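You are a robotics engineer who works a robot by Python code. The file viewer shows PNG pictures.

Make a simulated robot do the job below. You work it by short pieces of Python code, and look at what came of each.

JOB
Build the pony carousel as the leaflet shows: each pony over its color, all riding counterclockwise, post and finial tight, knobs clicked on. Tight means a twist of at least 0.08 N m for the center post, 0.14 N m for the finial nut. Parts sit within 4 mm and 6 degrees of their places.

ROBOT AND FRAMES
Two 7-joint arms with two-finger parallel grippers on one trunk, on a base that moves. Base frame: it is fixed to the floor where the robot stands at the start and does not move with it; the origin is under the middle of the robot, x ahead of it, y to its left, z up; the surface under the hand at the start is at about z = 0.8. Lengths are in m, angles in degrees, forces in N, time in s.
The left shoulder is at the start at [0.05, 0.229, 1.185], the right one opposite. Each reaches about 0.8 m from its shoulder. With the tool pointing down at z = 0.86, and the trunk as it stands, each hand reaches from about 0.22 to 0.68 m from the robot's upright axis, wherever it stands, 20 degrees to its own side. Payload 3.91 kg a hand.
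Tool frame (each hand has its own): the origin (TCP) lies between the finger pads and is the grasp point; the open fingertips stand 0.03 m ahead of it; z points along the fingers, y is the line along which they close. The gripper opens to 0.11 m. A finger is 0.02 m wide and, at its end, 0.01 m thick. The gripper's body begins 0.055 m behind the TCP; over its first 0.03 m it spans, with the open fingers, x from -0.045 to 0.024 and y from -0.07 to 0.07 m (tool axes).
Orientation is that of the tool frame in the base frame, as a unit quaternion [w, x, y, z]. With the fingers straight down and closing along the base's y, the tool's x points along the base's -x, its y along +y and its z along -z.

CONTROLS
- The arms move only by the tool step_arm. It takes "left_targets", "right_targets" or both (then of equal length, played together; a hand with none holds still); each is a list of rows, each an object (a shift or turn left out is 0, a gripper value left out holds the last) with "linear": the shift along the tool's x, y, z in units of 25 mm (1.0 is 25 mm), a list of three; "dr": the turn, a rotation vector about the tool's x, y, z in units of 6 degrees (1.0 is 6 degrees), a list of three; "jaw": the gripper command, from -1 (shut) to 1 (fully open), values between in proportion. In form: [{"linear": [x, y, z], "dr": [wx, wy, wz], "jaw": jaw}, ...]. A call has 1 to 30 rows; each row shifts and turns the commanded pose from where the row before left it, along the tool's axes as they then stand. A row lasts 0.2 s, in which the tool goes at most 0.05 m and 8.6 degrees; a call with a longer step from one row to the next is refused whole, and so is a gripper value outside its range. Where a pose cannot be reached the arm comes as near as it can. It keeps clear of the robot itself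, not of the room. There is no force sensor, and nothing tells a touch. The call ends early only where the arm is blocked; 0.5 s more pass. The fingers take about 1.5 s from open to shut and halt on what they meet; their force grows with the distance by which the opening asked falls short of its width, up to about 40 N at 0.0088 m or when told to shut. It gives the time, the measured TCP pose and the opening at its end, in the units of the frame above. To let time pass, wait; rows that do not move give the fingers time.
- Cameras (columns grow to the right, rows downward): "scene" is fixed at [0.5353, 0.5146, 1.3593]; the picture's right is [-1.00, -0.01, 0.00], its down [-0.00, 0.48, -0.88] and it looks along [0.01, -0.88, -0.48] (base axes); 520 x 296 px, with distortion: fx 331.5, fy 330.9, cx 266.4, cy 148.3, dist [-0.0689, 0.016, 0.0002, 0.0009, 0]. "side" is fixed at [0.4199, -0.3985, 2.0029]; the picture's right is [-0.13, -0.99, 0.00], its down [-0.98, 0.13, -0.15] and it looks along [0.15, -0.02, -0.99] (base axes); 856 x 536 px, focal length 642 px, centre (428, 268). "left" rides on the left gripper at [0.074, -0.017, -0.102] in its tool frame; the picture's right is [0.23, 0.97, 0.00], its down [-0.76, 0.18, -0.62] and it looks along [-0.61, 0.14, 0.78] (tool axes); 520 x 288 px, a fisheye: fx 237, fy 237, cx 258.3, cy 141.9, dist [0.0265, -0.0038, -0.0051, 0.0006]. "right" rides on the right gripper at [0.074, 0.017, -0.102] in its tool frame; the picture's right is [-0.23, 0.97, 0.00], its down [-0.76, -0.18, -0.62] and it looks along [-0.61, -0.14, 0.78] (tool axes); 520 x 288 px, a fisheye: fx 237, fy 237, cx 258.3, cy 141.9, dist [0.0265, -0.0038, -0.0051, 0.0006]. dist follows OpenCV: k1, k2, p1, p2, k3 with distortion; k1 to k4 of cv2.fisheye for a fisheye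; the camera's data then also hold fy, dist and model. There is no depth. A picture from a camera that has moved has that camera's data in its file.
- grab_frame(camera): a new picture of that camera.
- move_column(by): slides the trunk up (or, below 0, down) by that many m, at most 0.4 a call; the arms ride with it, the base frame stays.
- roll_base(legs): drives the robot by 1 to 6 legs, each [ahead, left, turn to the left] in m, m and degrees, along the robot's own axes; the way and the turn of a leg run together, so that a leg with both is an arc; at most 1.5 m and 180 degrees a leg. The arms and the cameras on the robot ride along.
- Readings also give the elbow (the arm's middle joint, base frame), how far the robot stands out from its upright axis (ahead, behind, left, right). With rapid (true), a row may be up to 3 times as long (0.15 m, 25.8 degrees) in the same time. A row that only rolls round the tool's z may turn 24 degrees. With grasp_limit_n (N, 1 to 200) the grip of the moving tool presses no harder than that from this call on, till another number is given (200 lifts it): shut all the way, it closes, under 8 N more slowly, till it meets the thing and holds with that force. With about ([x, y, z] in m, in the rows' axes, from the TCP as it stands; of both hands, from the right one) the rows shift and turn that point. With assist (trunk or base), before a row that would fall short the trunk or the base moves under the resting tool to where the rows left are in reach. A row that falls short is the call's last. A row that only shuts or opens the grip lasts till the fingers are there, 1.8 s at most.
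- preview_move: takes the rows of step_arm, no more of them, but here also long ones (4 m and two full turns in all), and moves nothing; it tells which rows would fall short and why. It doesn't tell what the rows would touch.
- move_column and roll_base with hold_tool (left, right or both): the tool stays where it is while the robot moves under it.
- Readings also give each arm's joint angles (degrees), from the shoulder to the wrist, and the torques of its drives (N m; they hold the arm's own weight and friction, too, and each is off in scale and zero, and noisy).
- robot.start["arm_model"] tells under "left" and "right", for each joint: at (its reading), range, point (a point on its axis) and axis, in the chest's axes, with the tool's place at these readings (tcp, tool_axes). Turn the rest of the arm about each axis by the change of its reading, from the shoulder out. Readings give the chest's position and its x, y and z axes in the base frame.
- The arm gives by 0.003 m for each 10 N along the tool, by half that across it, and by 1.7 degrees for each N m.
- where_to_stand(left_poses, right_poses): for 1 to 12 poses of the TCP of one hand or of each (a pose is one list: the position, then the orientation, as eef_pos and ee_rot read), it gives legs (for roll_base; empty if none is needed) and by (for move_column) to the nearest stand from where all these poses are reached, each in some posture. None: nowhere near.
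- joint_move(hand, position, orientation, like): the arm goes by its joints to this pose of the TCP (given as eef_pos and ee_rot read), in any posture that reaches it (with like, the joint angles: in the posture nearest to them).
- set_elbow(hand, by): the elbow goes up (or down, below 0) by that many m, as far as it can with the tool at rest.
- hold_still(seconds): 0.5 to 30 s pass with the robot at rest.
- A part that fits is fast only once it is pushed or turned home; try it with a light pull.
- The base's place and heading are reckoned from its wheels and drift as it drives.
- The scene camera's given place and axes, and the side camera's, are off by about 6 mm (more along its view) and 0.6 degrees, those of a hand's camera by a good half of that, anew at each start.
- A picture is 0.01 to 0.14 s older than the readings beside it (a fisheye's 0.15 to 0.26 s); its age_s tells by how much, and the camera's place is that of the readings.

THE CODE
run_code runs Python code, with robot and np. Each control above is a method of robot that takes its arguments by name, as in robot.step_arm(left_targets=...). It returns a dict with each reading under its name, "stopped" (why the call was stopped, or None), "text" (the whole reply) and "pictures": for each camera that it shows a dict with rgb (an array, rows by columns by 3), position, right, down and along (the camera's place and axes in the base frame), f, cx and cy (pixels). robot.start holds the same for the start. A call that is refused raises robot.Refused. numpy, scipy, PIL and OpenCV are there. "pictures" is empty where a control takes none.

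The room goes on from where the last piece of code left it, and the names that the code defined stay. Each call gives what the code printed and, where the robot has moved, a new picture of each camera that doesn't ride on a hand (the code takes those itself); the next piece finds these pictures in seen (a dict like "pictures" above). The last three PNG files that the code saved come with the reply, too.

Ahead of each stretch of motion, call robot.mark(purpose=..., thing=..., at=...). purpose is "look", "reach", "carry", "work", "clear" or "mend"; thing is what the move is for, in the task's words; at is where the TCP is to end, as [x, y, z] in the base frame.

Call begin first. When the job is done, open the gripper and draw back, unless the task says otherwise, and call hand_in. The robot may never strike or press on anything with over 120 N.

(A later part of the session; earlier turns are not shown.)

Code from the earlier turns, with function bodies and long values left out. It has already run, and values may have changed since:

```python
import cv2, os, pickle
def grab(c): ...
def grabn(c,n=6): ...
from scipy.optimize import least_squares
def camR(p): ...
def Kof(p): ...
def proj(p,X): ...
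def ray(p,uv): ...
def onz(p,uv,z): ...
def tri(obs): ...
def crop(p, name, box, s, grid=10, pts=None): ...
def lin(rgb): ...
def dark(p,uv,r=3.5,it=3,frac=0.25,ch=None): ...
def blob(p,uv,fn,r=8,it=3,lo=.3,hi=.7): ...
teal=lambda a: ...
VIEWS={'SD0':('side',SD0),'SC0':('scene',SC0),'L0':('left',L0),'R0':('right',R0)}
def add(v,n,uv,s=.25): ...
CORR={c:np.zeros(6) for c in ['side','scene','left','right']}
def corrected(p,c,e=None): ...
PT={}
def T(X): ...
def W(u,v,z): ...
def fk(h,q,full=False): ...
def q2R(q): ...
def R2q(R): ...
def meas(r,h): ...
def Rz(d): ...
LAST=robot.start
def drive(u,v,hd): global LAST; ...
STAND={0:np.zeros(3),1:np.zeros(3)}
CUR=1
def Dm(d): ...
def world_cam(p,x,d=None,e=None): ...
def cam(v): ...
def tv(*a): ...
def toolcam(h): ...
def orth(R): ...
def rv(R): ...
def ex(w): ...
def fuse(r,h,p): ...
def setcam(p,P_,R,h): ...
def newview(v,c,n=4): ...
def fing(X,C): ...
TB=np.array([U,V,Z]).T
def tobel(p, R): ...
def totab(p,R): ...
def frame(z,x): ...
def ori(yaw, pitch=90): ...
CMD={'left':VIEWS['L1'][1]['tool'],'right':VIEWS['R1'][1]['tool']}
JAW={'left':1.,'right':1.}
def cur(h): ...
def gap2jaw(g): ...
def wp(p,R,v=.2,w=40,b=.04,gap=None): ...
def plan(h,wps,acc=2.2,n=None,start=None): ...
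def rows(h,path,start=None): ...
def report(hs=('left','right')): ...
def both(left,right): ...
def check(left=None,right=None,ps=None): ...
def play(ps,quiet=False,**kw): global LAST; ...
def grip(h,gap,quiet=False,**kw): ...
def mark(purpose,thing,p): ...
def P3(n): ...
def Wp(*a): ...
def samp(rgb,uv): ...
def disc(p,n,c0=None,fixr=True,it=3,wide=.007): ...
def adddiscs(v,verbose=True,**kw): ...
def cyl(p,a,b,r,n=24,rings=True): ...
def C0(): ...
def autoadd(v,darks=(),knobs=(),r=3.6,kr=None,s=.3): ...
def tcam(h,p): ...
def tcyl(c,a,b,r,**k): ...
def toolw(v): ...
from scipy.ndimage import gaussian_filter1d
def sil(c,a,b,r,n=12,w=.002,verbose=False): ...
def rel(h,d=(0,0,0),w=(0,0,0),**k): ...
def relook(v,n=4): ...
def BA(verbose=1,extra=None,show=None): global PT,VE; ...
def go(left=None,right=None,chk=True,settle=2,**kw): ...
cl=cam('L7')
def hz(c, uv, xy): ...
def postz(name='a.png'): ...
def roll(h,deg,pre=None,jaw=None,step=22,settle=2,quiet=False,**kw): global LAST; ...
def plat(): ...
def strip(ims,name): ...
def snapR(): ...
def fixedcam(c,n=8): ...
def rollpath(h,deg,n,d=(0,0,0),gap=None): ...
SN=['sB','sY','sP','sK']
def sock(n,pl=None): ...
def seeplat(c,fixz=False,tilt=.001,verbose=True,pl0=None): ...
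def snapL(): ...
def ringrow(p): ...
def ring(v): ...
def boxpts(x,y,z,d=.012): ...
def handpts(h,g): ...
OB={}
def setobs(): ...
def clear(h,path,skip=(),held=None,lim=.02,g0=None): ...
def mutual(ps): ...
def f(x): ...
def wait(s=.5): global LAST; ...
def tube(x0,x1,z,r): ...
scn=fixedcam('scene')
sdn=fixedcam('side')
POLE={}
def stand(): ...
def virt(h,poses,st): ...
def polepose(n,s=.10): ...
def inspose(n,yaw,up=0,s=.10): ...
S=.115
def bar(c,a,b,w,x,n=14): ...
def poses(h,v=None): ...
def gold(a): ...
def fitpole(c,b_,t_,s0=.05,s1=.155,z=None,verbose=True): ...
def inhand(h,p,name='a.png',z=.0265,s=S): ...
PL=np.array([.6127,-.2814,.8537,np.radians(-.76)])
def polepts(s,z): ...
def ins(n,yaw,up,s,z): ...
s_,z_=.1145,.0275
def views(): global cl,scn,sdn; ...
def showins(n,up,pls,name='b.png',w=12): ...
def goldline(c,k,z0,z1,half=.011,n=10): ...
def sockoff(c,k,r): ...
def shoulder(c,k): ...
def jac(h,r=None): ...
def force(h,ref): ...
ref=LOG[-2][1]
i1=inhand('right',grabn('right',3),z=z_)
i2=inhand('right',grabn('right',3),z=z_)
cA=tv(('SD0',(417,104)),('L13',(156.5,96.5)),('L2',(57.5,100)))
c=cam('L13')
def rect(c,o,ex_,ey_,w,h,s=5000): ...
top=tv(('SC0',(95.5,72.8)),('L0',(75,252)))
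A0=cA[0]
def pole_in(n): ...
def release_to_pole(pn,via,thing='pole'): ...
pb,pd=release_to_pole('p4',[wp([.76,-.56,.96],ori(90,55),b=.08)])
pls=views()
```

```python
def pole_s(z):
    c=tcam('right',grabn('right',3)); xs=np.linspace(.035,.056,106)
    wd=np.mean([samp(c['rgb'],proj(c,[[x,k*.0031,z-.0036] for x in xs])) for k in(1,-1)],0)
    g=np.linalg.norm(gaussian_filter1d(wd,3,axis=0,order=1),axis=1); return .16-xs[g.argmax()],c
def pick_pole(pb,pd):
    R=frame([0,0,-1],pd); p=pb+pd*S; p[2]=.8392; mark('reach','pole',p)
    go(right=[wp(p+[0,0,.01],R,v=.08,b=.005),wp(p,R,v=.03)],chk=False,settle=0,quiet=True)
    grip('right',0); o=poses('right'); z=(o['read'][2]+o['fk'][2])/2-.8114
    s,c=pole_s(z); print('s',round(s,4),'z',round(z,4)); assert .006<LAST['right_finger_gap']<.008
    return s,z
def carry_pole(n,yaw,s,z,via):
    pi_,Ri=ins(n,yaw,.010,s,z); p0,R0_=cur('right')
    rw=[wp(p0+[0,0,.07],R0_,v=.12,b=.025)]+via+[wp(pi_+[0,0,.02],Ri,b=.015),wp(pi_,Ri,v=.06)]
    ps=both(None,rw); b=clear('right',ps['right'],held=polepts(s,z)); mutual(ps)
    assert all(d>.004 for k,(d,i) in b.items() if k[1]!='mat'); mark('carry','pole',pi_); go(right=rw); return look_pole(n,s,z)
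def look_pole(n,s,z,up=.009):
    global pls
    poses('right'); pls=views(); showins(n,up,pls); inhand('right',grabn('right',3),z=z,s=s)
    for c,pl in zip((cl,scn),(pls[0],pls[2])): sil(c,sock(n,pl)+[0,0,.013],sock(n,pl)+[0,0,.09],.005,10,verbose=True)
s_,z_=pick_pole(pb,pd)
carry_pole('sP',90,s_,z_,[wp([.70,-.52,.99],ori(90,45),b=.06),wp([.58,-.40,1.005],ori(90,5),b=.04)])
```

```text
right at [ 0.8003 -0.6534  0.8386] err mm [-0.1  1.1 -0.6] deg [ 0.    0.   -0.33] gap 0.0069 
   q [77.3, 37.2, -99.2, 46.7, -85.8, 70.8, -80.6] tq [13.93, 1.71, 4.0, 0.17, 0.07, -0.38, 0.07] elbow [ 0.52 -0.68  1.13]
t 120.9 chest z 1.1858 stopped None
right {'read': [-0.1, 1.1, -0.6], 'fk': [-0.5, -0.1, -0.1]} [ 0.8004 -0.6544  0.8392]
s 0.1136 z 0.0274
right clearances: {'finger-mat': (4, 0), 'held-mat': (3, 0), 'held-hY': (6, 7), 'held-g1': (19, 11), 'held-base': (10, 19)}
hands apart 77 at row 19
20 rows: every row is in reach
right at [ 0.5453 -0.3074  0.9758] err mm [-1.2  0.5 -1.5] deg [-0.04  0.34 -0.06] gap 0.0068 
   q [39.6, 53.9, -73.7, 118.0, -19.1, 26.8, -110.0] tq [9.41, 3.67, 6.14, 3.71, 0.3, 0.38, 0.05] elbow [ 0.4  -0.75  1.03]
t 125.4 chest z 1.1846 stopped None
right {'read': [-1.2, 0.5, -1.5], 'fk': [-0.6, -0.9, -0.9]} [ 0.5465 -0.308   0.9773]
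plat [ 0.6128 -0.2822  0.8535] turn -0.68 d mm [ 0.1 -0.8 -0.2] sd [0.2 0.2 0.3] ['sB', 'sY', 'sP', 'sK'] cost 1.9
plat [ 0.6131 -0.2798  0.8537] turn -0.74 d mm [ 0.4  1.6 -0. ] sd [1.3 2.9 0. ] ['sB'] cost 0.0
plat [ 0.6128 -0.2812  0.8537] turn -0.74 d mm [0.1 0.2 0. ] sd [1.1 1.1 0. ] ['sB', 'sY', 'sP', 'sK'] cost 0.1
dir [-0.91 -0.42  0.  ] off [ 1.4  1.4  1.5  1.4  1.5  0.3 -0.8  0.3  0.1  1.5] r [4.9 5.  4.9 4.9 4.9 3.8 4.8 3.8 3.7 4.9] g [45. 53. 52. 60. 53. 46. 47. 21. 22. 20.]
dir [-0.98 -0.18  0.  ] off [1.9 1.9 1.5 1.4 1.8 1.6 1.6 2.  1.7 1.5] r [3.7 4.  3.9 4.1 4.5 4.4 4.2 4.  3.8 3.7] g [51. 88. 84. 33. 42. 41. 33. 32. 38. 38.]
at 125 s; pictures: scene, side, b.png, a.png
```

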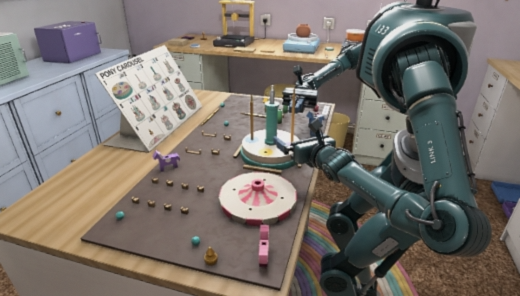

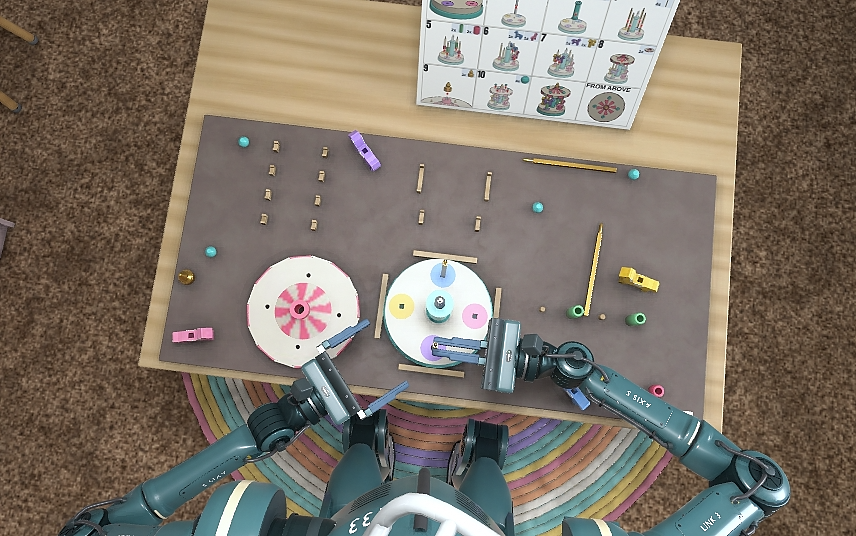

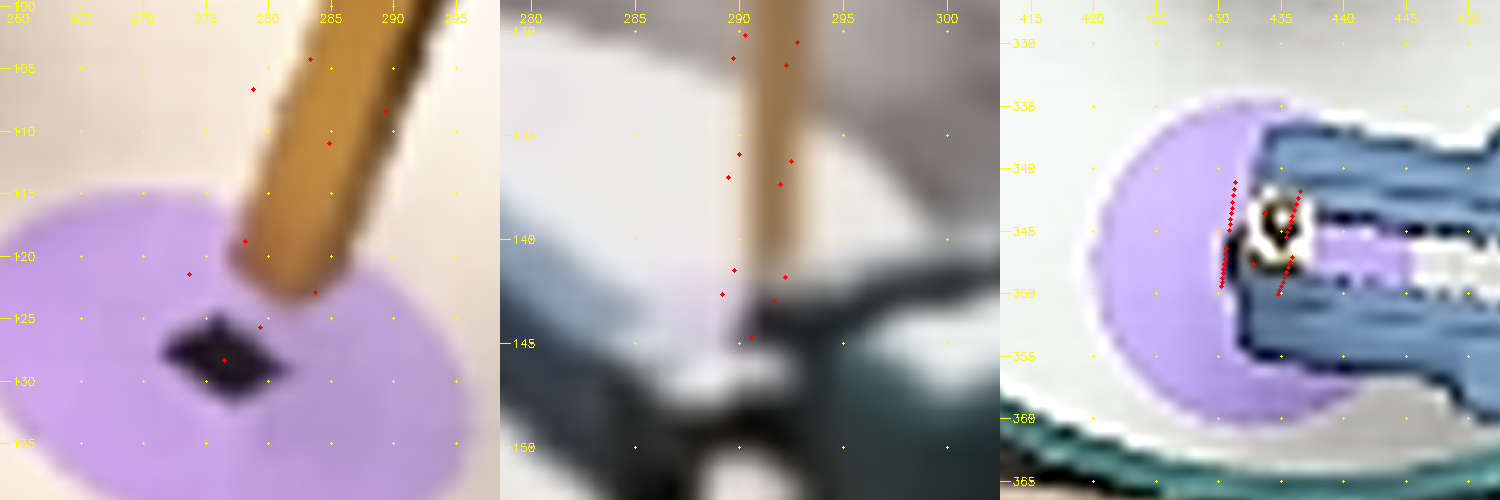

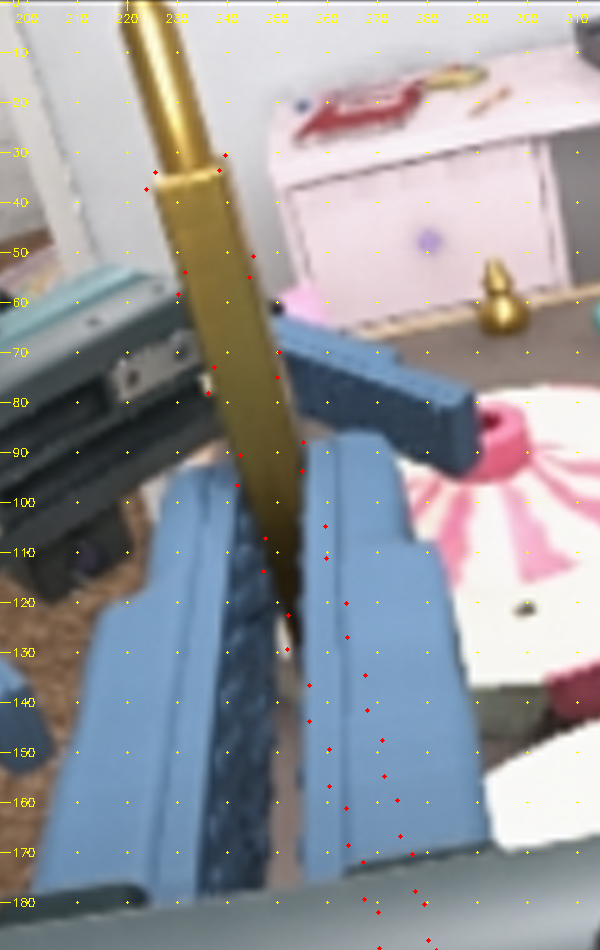

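```python
def enter(n,du,dv,s):
    ref=LAST; mark('work','pole',cur('right')[0]+[du,dv,-.036])
    p,R=cur('right'); zt=sock(n)[2]+s
    go(right=[wp([p[0]+du,p[1]+dv,zt+.005],R,v=.02,b=.001),wp([p[0]+du,p[1]+dv,zt-.005],R,v=.018)],chk=False,settle=0,quiet=True)
    o=poses('right'); F=force('right',ref); print('F',F); e=(o['read'][2]+o['fk'][2])/2-o['cmd'][2]
    if e>.0012 or F[2]>3.5: print('not in'); return False
    go(right=[rel('right',(0,0,-.019),v=.03,b=.001),rel('right',(0,0,-.0225),v=.012)],chk=False,settle=0,quiet=True)
    o=poses('right'); print('F',force('right',ref),'depth',zt-(o['read'][2]+o['fk'][2])/2,'s now',pole_s(z_)[0]); return True
ok=enter('sP',.0010,.0013,s_); pls=views(); showins('sP',0,pls)
```

```text
right {'read': [-0.9, -0.2, -2.0], 'fk': [-0.7, -0.4, -0.6]} [ 0.5475 -0.3067  0.9623]
F [ 0.1 -0.5 -0. ]
right {'read': [-1.5, -0.3, 0.6], 'fk': [-3.1, 1.1, 1.4]} [ 0.5475 -0.3067  0.9398]
F [ 0.8 -1.2  3.8] depth 0.026511424029649344 s now 0.1128
plat [ 0.6127 -0.282   0.8538] turn -0.6 d mm [ 0.  -0.6  0.1] sd [0.4 0.3 0.4] ['sB', 'sY', 'sP', 'sK'] cost 0.4
plat [ 0.6131 -0.2793  0.8537] turn -0.73 d mm [ 0.4  2.1 -0. ] sd [1.3 2.9 0. ] ['sB'] cost 0.0
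plat [ 0.6128 -0.2812  0.8537] turn -0.75 d mm [0.1 0.2 0. ] sd [1.1 1.1 0. ] ['sB', 'sY', 'sP', 'sK'] cost 0.1
at 128 s; pictures: scene, side, b.png
```

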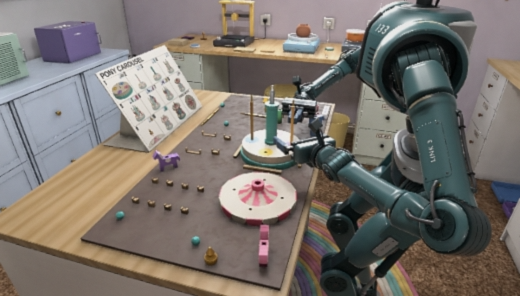

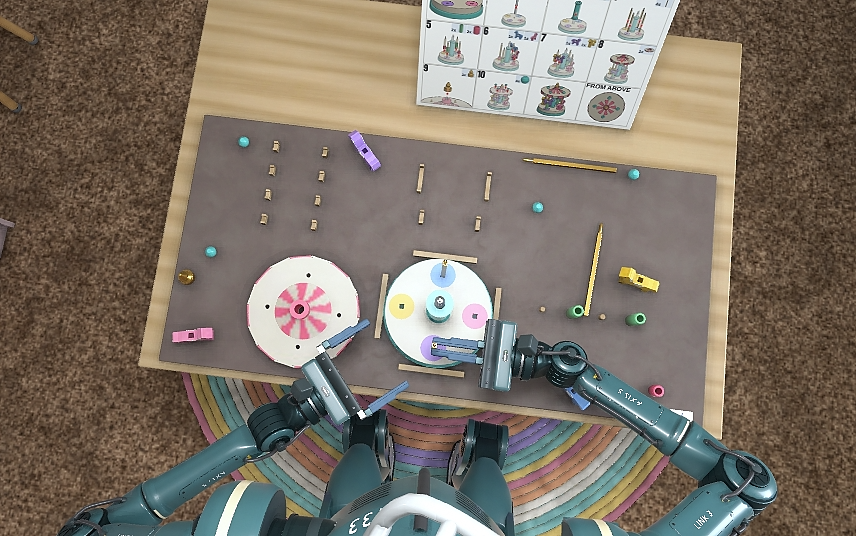

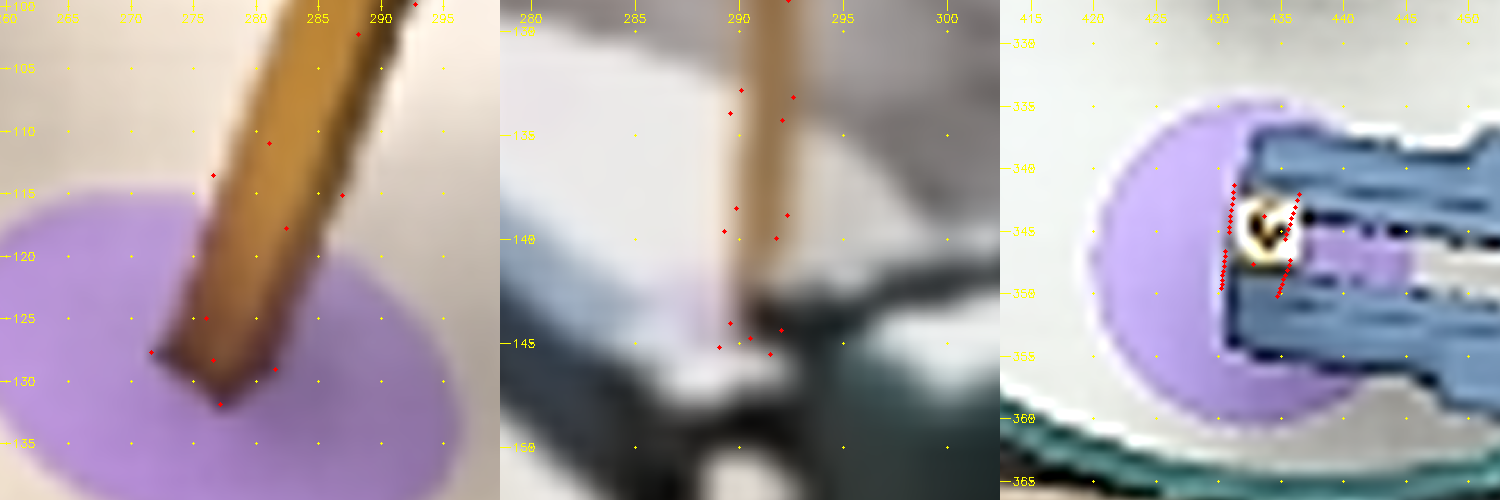

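```python
mark('clear','pole',cur('right')[0]+[0,-.04,0])
grip('right',.024,quiet=True); pole_in('sP')
u,v,_=T(PT['hY']); OB.pop('hY'); OB['hYa']=(.722,-.612,.014,.8,.872); OB['hYb']=(.715,-.642,.013,.8,.855); OB['hYc']=(.710,-.668,.014,.8,.855)
pb,pd=release_to_pole('p3',[wp([.66,-.48,.98],ori(50,45),b=.08)])
```

```text
right clearances: {'finger-polesP': (6, 0), 'finger-hYa': (18, 20)}
21 rows: every row is in reach
right at [ 0.7549 -0.5612  0.884 ] err mm [-1.5  2.  -0.2] deg [-0.01  0.11  0.19] gap 0.0238 
   q [97.2, 38.3, -124.1, 76.0, -76.1, 63.2, 37.9] tq [16.64, 0.06, 6.49, -0.79, -0.02, -0.08, 0.06] elbow [ 0.52 -0.69  1.21]
t 133.9 chest z 1.1855 stopped None
n 21 width 0.0083 off [ 1.6  0.4 -0.3] rms 0.13
shoulder at 0.1512
right {'read': [-1.5, 2.0, -0.2], 'fk': [-1.5, 1.1, 0.2], 'cam': [-1.4, -0.0, 1.2]} [ 0.7564 -0.5632  0.8842]
at 134 s; pictures: scene, side, a.png
```

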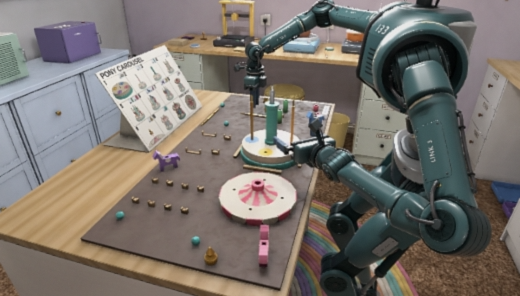

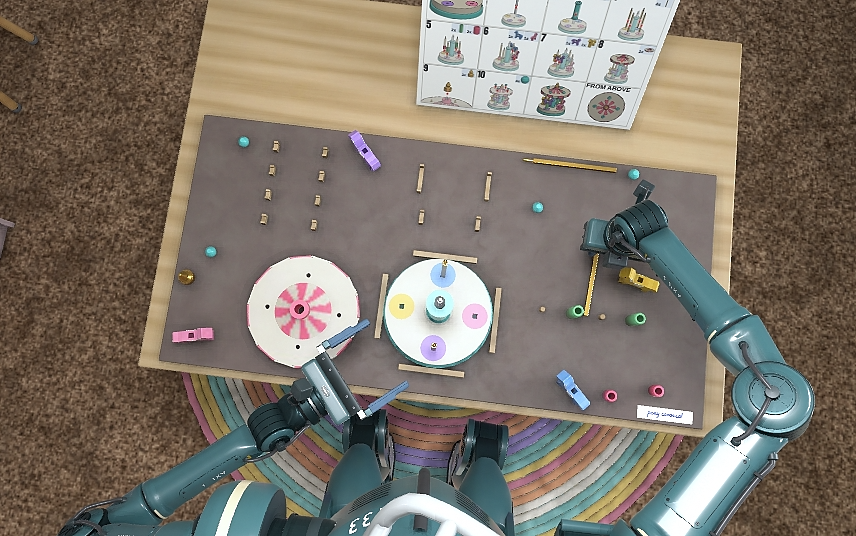

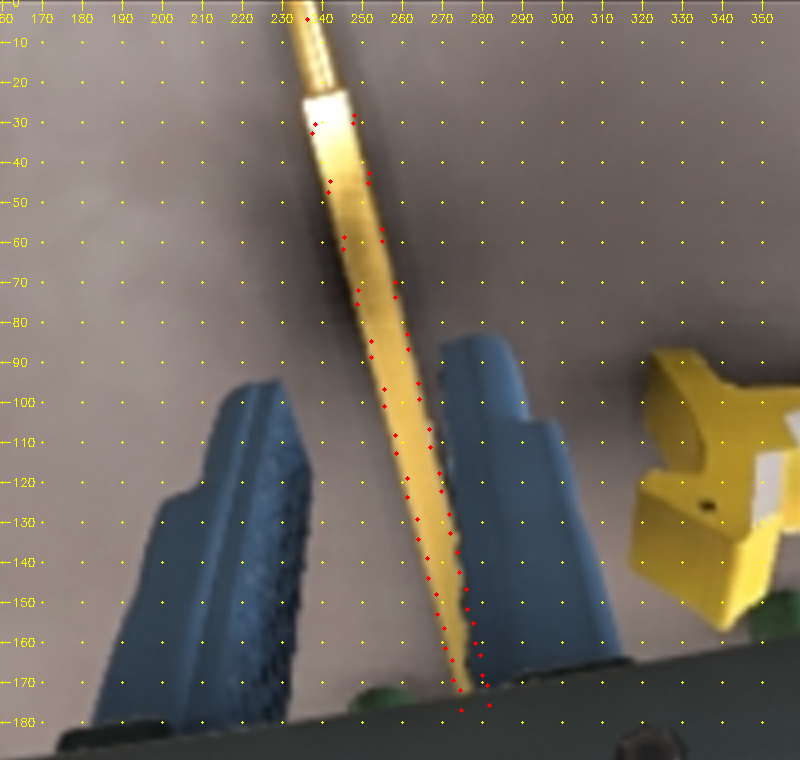

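```python
pb=pb+pd*.0045
s_,z_=pick_pole(pb,pd)
if abs(s_-.114)>.003: s_=.115
carry_pole('sK',90,s_,z_,[wp([.73,-.53,.99],ori(25,55),b=.06),wp([.64,-.44,1.005],ori(80,8),b=.04)])
print(pole_s(z_)[0])
```

```text
right at [ 0.7523 -0.563   0.8386] err mm [ 0.2 -0.6 -0.6] deg [-0.11 -0.01 -0.13] gap 0.0066 
   q [91.6, 36.8, -124.4, 72.8, -77.6, 58.8, 38.3] tq [14.91, 0.22, 5.13, -0.97, -0.01, 0.13, 0.03] elbow [ 0.53 -0.69  1.18]
t 136.0 chest z 1.1855 stopped None
right {'read': [0.2, -0.6, -0.6], 'fk': [0.2, -1.0, 0.2]} [ 0.7522 -0.5624  0.8392]
s 0.1128 z 0.0276
right clearances: {'finger-mat': (4, 0), 'held-mat': (3, 0), 'held-g1': (12, 0), 'held-base': (10, 22)}
hands apart 161 at row 22
23 rows: every row is in reach
right at [ 0.6116 -0.3745  0.9745] err mm [ 0.1  0.3 -2. ] deg [-0.11 -0.01 -0.06] gap 0.0065 
   q [48.2, 57.5, -76.8, 104.1, -9.4, 43.0, -114.0] tq [10.17, 4.97, 7.35, 3.03, 0.46, 0.42, 0.01] elbow [ 0.41 -0.77  1.07]
t 141.1 chest z 1.1865 stopped None
right {'read': [0.1, 0.3, -2.0], 'fk': [-0.1, 1.5, -1.5]} [ 0.6115 -0.3748  0.9765]
plat [ 0.6128 -0.2819  0.8538] turn -0.69 d mm [ 0.1 -0.5  0.1] sd [0.2 0.3 0.3] ['sB', 'sY', 'sP'] cost 0.3
plat [ 0.6127 -0.2808  0.8537] turn -0.31 d mm [-0.   0.6  0. ] sd [0.9 2.3 0. ] ['sB', 'sY', 'sK'] cost 0.7
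plat [ 0.6128 -0.2811  0.8537] turn -0.74 d mm [0.1 0.3 0. ] sd [1.1 1.1 0. ] ['sB', 'sY', 'sP', 'sK'] cost 0.2
dir [-0.86 -0.51  0.  ] off [0.5 0.4 0.4 0.5 0.6 0.6 0.6 0.7 0.6 0.7] r [5.  5.2 5.1 5.1 4.9 5.1 5.  5.  4.9 5. ] g [71. 25. 24. 21. 24. 33. 47. 56. 61. 16.]
dir [-0.97 -0.23  0.  ] off [ 1.2  0.3  2.4  2.4  1.6  1.4 -0.1  0.3  1.3  2.2] r [1.6 1.2 3.2 3.6 3.5 3.4 1.8 2.6 3.4 3.7] g [29. 19. 19. 13.  9.  8.  8.  8.  8.  8.]
0.1136
at 141 s; pictures: scene, side, b.png, a.png
```

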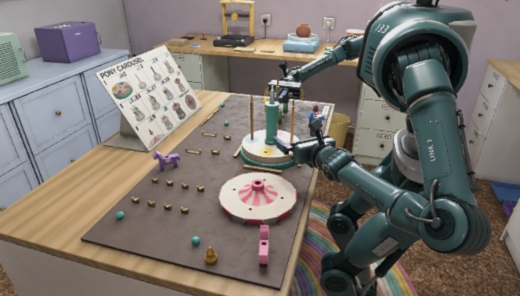

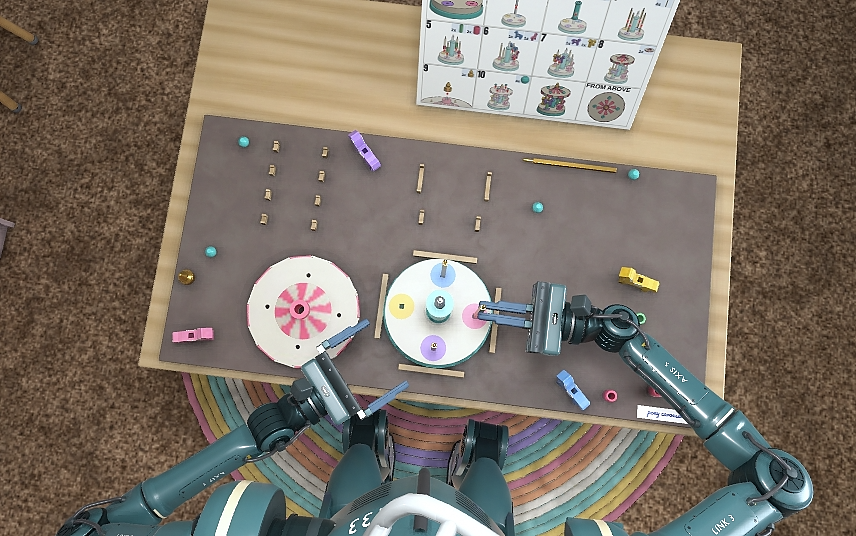

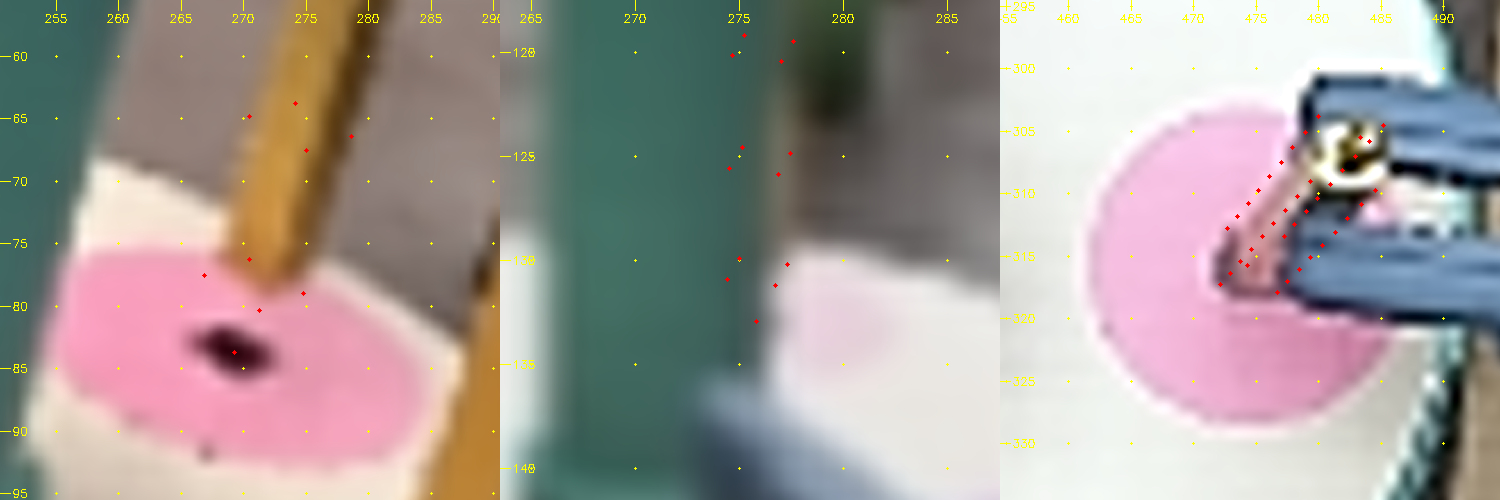

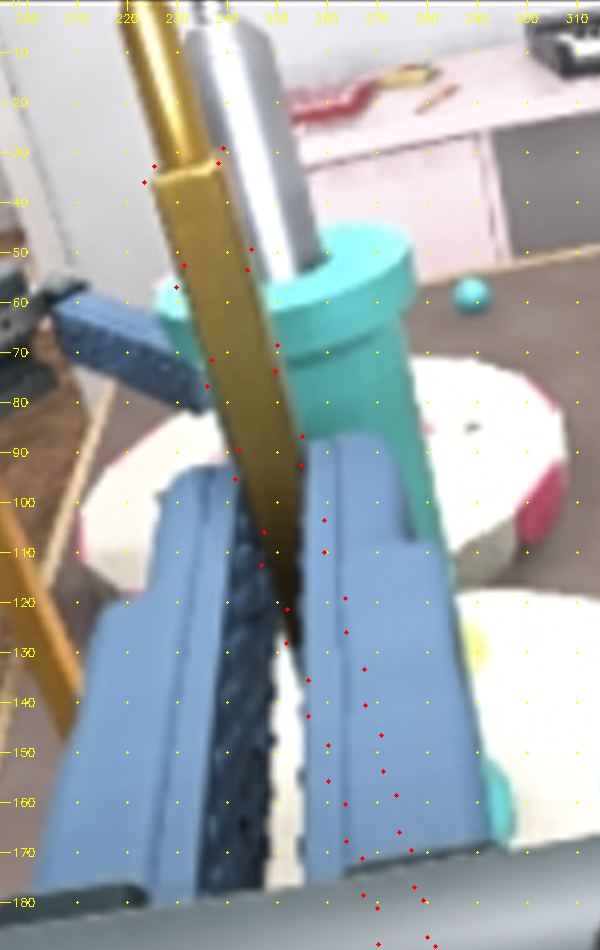

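```python
ok=enter('sK',.0004,.0002,.113); pls=views(); showins('sK',0,pls)
```

```text
right {'read': [-2.1, 0.6, -1.3], 'fk': [-0.7, 1.9, -1.1]} [ 0.6119 -0.3746  0.9617]
F [ 0.9  0.1 -0. ]
right {'read': [-0.2, 0.7, 0.3], 'fk': [-0.5, 1.0, 0.7]} [ 0.6119 -0.3746  0.9392]
F [-0.6 -0.   6.6] depth 0.027015378396716083 s now 0.1138
plat [ 0.6124 -0.2822  0.8537] turn -0.75 d mm [-0.3 -0.8 -0. ] sd [0.2 0.3 0.3] ['sB', 'sY', 'sP'] cost 0.1
plat [ 0.6128 -0.2807  0.8537] turn -0.11 d mm [ 0.1  0.7 -0. ] sd [0.9 2.3 0. ] ['sB', 'sY', 'sK'] cost 0.8
plat [ 0.6128 -0.2812  0.8537] turn -0.76 d mm [0.1 0.2 0. ] sd [1.1 1.1 0. ] ['sB', 'sY', 'sP', 'sK'] cost 0.2
at 144 s; pictures: scene, side, b.png
```

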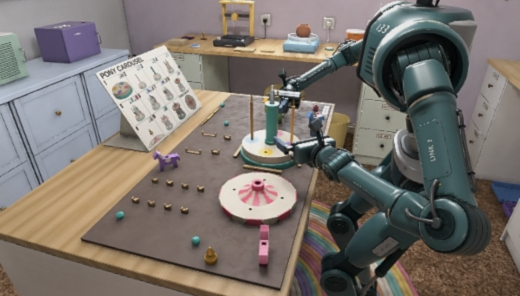

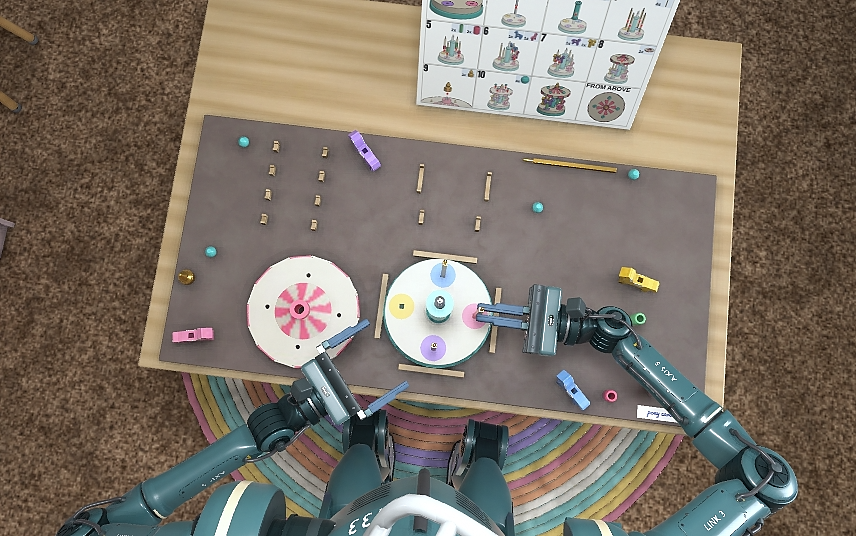

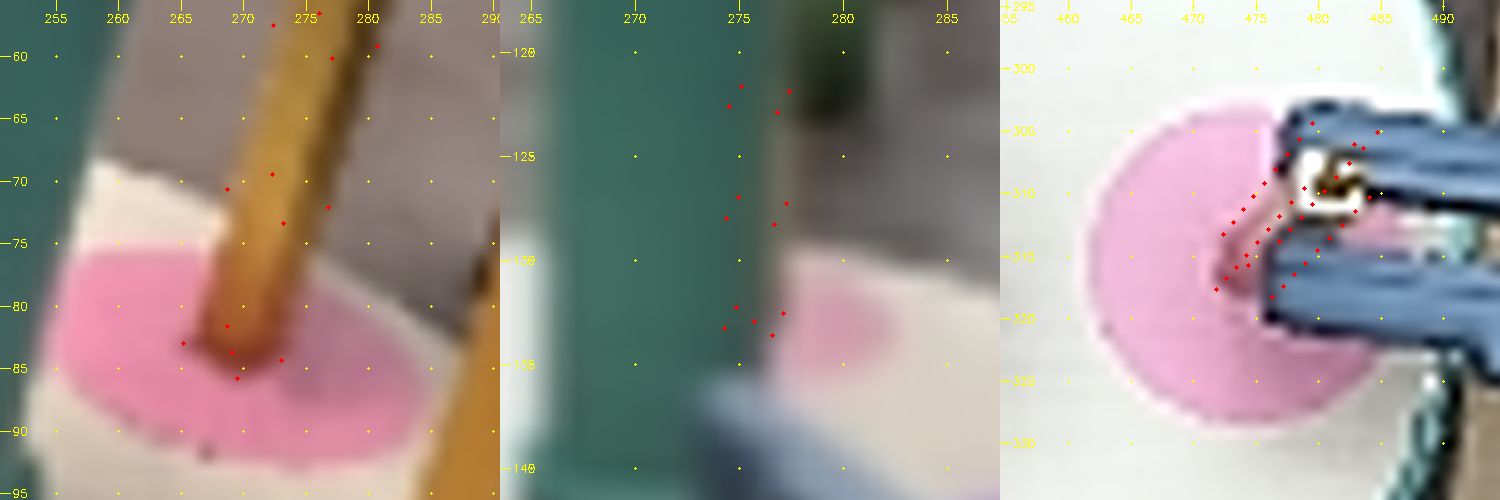

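```python
def asif(p,R,st):
    u,v,a=stand(); Q=Rz(a-st[2]); return Q@(np.array(p)-[st[0],st[1],0])+[u,v,0],Q@R
def sweep(st,held={}):
    u,v,a=stand()
    for h in('left','right'):
        p,R=cur(h); path=[]
        for f in np.linspace(0,1,16)[1:]:
            Q=Rz(f*(st[2]-a)); path.append((Q@(p-[u,v,0])+[u+f*(st[0]-u),v+f*(st[1]-v),0],Q@R,JAW[h]))
        clear(h,path,held=held.get(h),lim=.04)
def go_stand(st):
    global LAST,CUR
    x,y,h0=LAST['robot x, y, heading']; c=np.array(LAST['chest position']); C=np.array(LAST['chest axes']).T
    loc={h:(C.T@(CMD[h][0]-c),C.T@CMD[h][1]) for h in CMD}
    u,v,a=stand(); dh=st[2]-a; d=Rz(-a-dh/2)@np.array([st[0]-u,st[1]-v,0])/np.sinc(np.radians(dh)/2/np.pi)
    LAST=robot.roll_base(legs=[[float(d[0]),float(d[1]),float(dh)]]); print('stopped',LAST['stopped'],LAST['time'])
    STAND[CUR+1]=STAND[CUR].copy(); CUR+=1
    c=np.array(LAST['chest position']); C=orth(np.array(LAST['chest axes']).T)
    for h in CMD:
        m=meas(LAST,h); f=fk(h,LAST[h+'_joint angles']); p=(m[0]+C@f[0]+c+C@loc[h][0]+c)/3; R=orth(m[1]+C@loc[h][1]); CMD[h]=(p,R)
    print('stand',np.round(stand(),3))
S1=(.23,-.33,25); S3=(.20,-.16,-20)
mark('clear','pole',cur('right')[0]+[0,-.04,0])
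grip('right',.026,quiet=True); pole_in('sK')
p0,R0_=cur('right'); pp,Rp=polepose('p2',S)
pa,Ra=asif(pp+[0,0,.075],Rp,S1)
rw=[wp(p0+R0_@[.004,0,-.04],R0_,v=.12,b=.015),wp([.70,-.56,.97],ori(78,50),b=.08),wp(pa,Ra)]
pb_,Rb=asif([.62,-.07,.945],ori(-90,5),S3)
lw=[wp(pb_,Rb)]
ps=both(lw,rw); clear('right',ps['right']); clear('left',ps['left'])
mark('reach','pole',pp); go(lw,rw,settle=0)
sweep(S1)
```

```text
right clearances: {'finger-polesK': (7, 0)}
left clearances: {}
16 rows: every row is in reach
left at [ 0.5718 -0.0559  0.9455] err mm [ 0.8 -0.3  0.5] deg [ 0.21  0.09 -0.04] gap 0.1095 
   q [54.3, 82.0, -96.7, 110.9, -165.0, -43.6, 39.5] tq [4.97, 4.81, 5.54, 1.83, 0.46, -0.77, -0.01] elbow [0.3  0.24 1.15]
right at [ 0.7863 -0.7051  0.9109] err mm [-1.2 -0.1 -2.3] deg [-0.07  0.09  0.11] gap 0.0258 
   q [87.3, 46.3, -103.9, 53.9, -82.0, 76.2, -58.3] tq [16.45, 1.07, 6.22, -0.56, 0.03, -0.03, -0.03] elbow [ 0.5  -0.73  1.17]
t 148.4 chest z 1.1859 stopped None
left clearances: {'body-hK': (33, 6)}
right clearances: {}
at 148 s; pictures: scene, side
```

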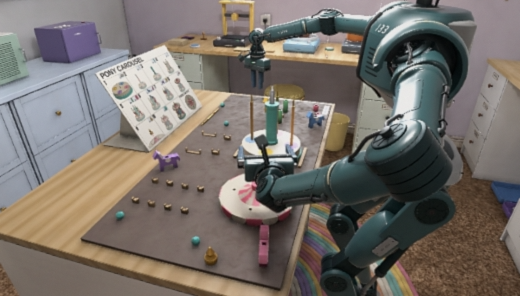

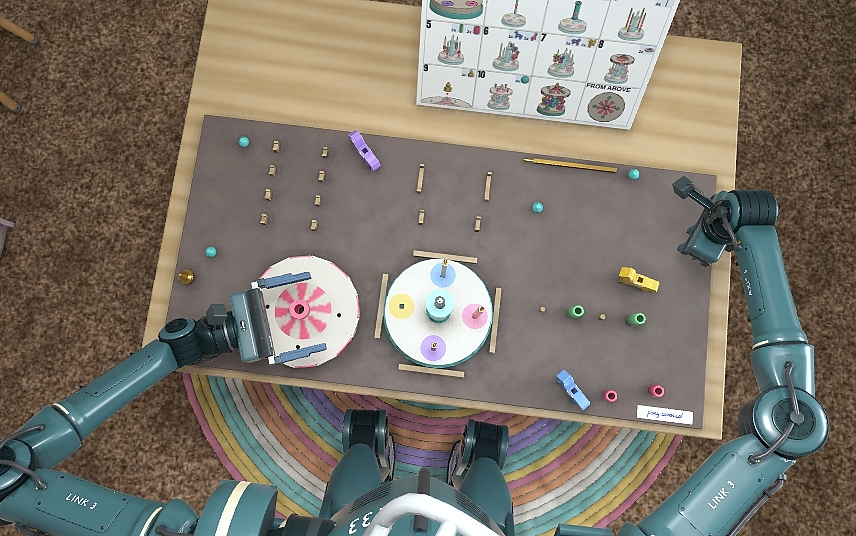

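```python
mark('reach','pole',pp)
go_stand(S1); report()
newview('Rp','right'); newview('Lp','left'); c=cam('Rp')
b2,d2,sh=fitpole(c,*POLE['p2'],s0=.02); poses('right','Rp'); seeplat(cam('Lp'))
crop(c,'a.png',(0,0,520,200),3,20,pts=np.r_[bar(c,b2,b2+d2*sh,.0075,[0,0,1]),proj(c,TB@(b2+d2*(sh+.02))),proj(c,[PT['k3'],PT['k4'],PT['hY'],PT['g1']])])
print(b2,d2)
```

```text
stopped None 154.2
stand [ 0.23  -0.331 24.414]
left at [0.4675 0.0269 0.9457] err mm [-0.3 -0.3  0.2] deg [ 0.08  0.09 -0.07] gap 0.1095 
   q [54.3, 82.0, -96.7, 111.0, -165.0, -43.5, 39.4] tq [5.47, 5.16, 5.3, 1.68, 0.41, -0.88, 0.05] elbow [0.1  0.19 1.15]
right at [ 0.9256 -0.4803  0.9121] err mm [ 0.3  0.7 -0.4] deg [0.09 0.   0.05] gap 0.0258 
   q [87.3, 46.3, -103.8, 53.9, -82.0, 76.2, -58.2] tq [15.93, 0.83, 6.07, -0.73, 0.06, 0.02, 0.01] elbow [ 0.67 -0.61  1.17]
t 154.2 chest z 1.1863 stopped None
n 17 width 0.0081 off [-0.3 -0.9 -1.2] rms 0.15
shoulder at 0.1668
right {'read': [0.3, 0.7, -0.4], 'fk': [-0.7, -0.6, -0.6], 'cam': [0.3, 0.3, -1.4]} [ 0.9253 -0.481   0.9125]
plat [ 0.6136 -0.2809  0.8533] turn -0.86 d mm [ 0.9  0.5 -0.4] sd [0.9 1.4 0.9] ['sB', 'sY', 'sP'] cost 0.3
[ 0.92662733 -0.58857992  0.8109    ] [0.00493399 0.99998783 0.        ]
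at 154 s; pictures: scene, side, a.png
```

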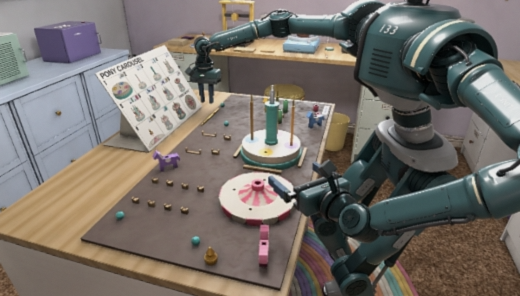

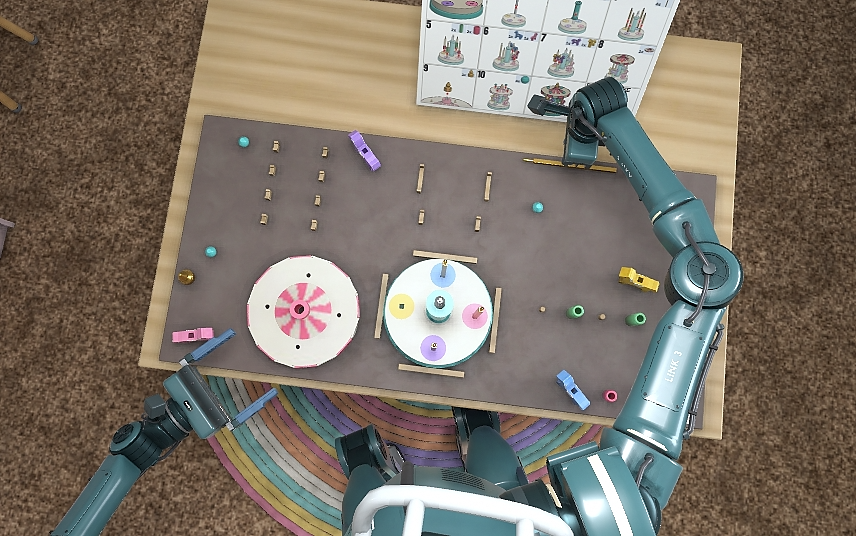

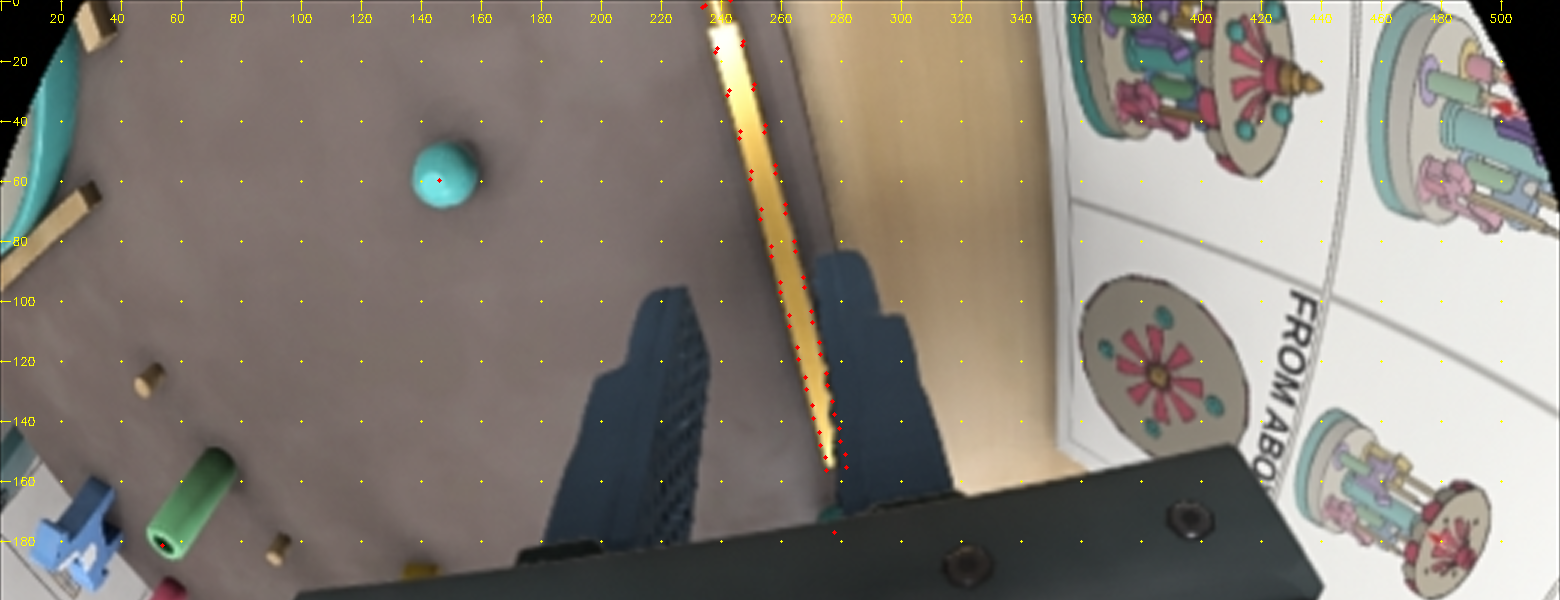

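```python
s_,z_=pick_pole(b2,d2)
if abs(s_-.114)>.003: s_=.1145
mark('carry','pole',sock('sY')+[0,0,.12])
go(right=[rel('right',(-.03,0,.10),v=.15)],settle=0,quiet=True)
sweep(S3,{'right':polepts(s_,z_)})
```

```text
right at [ 0.9267 -0.4721  0.8382] err mm [-0.5  1.5 -1. ] deg [ 0.16  0.02 -0.19] gap 0.0068 
   q [78.5, 40.5, -103.1, 44.7, -81.2, 69.3, -61.5] tq [15.24, 2.49, 4.36, -0.26, 0.03, -0.11, 0.02] elbow [ 0.67 -0.59  1.13]
t 156.7 chest z 1.1859 stopped None
right {'read': [-0.5, 1.5, -1.0], 'fk': [-0.2, 0.7, 0.0]} [ 0.9272 -0.4736  0.8392]
s 0.1164 z 0.0273
6 rows: every row is in reach
left clearances: {'body-hK': (30, 4), 'wrist-hK': (37, 5), 'body-hub': (36, 14)}
right clearances: {'held-hYa': (36, 10)}
at 158 s; pictures: scene, side
```

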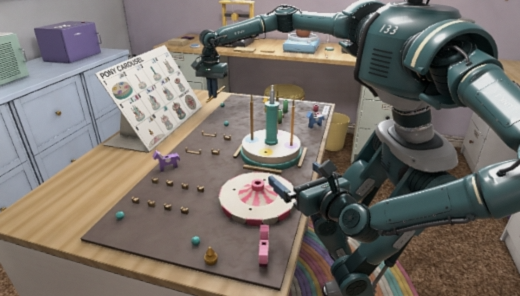

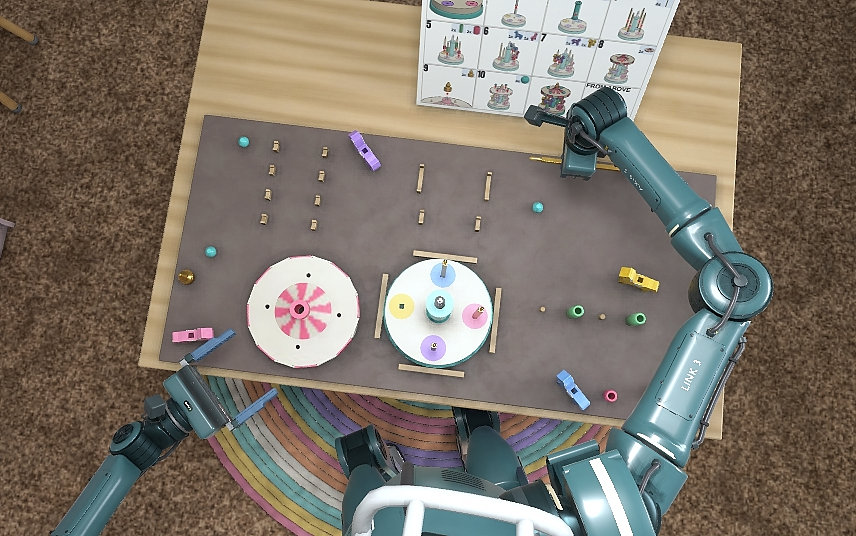

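```python
mark('carry','pole',sock('sY')+[0,0,.12])
go_stand(S3); report()
def register(vs):
    """move this stand's offset so that the hand views see the platform where it is"""
    ob=[]
    for v in vs:
        c=cam(v); pl=seeplat(c)
        if pl is None: continue
        for n in SN:
            d=disc(c,n,TB@sock(n,pl))
            if d and d['n']>=25: ob.append((v,TB@sock(n),d['uv'],.15))
    ob+=[(v,X,uv,s) for v,X,uv,s in XOBS]
    def f(x):
        r=[(x[:3]-STAND[CUR])/[.02,.02,.02],x[3:]/np.tile([.0006]*3+[.0012]*3,len(vs))]
        for v,X,uv,s in ob:
            i=vs.index(v); r.append((proj(world_cam(VIEWS[v][1],CORR[VIEWS[v][0]],x[:3],x[3+6*i:9+6*i]),X)[0]-uv)/s)
        return np.concatenate(r)
    s=least_squares(f,np.r_[STAND[CUR],np.zeros(6*len(vs))],x_scale=.001,loss='soft_l1'); STAND[CUR]=s.x[:3]
    print('stand offset',(s.x[:2]*1e3).round(1),np.degrees(s.x[2]).round(2),'cost',round(s.cost,1),'stand',np.round(stand(),3))
XOBS=[]
newview('Lo','left'); newview('Rp','right'); seeplat(cam('Lo'))
crop(cam('Lo'),'a.png',(0,0,520,200),3,20,pts=proj(cam('Lo'),np.r_[Wp(*[sock(n) for n in SN]),[PT[n] for n in('k3','k4','g1','g2','r1','r2','hB','hY','hP')]]))
crop(cam('Rp'),'b.png',(0,0,520,200),3,20,pts=proj(cam('Rp'),np.r_[Wp(*[sock(n) for n in SN]),[PT[n] for n in('k3','k4','g1','g2','r1','r2','hB','hY','m4','m3')]]))
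```

```text
stopped None 160.8
stand [  0.196  -0.154 -18.389]
left at [ 0.6148 -0.0525  0.9466] err mm [ 1.1 -0.2  0.7] deg [-0.02 -0.02  0.02] gap 0.1095 
   q [54.3, 82.0, -96.7, 111.0, -165.0, -43.5, 39.4] tq [5.14, 5.56, 5.43, 1.88, 0.48, -0.8, 0.01] elbow [0.46 0.32 1.15]
right at [ 0.5868 -0.7104  0.938 ] err mm [-0.2  0.6 -0.6] deg [ 0.03 -0.05 -0.09] gap 0.0067 
   q [90.7, 52.1, -102.7, 67.3, -84.8, 78.9, -50.5] tq [15.5, -0.36, 7.14, -0.29, 0.03, 0.03, 0.02] elbow [ 0.29 -0.67  1.18]
t 160.8 chest z 1.1861 stopped None
plat [ 0.6139 -0.28    0.8542] turn -0.47 d mm [1.2 1.4 0.5] sd [0.3 1.  0.6] ['sB', 'sY', 'sP'] cost 0.2
at 161 s; pictures: scene, side, a.png, b.png
```

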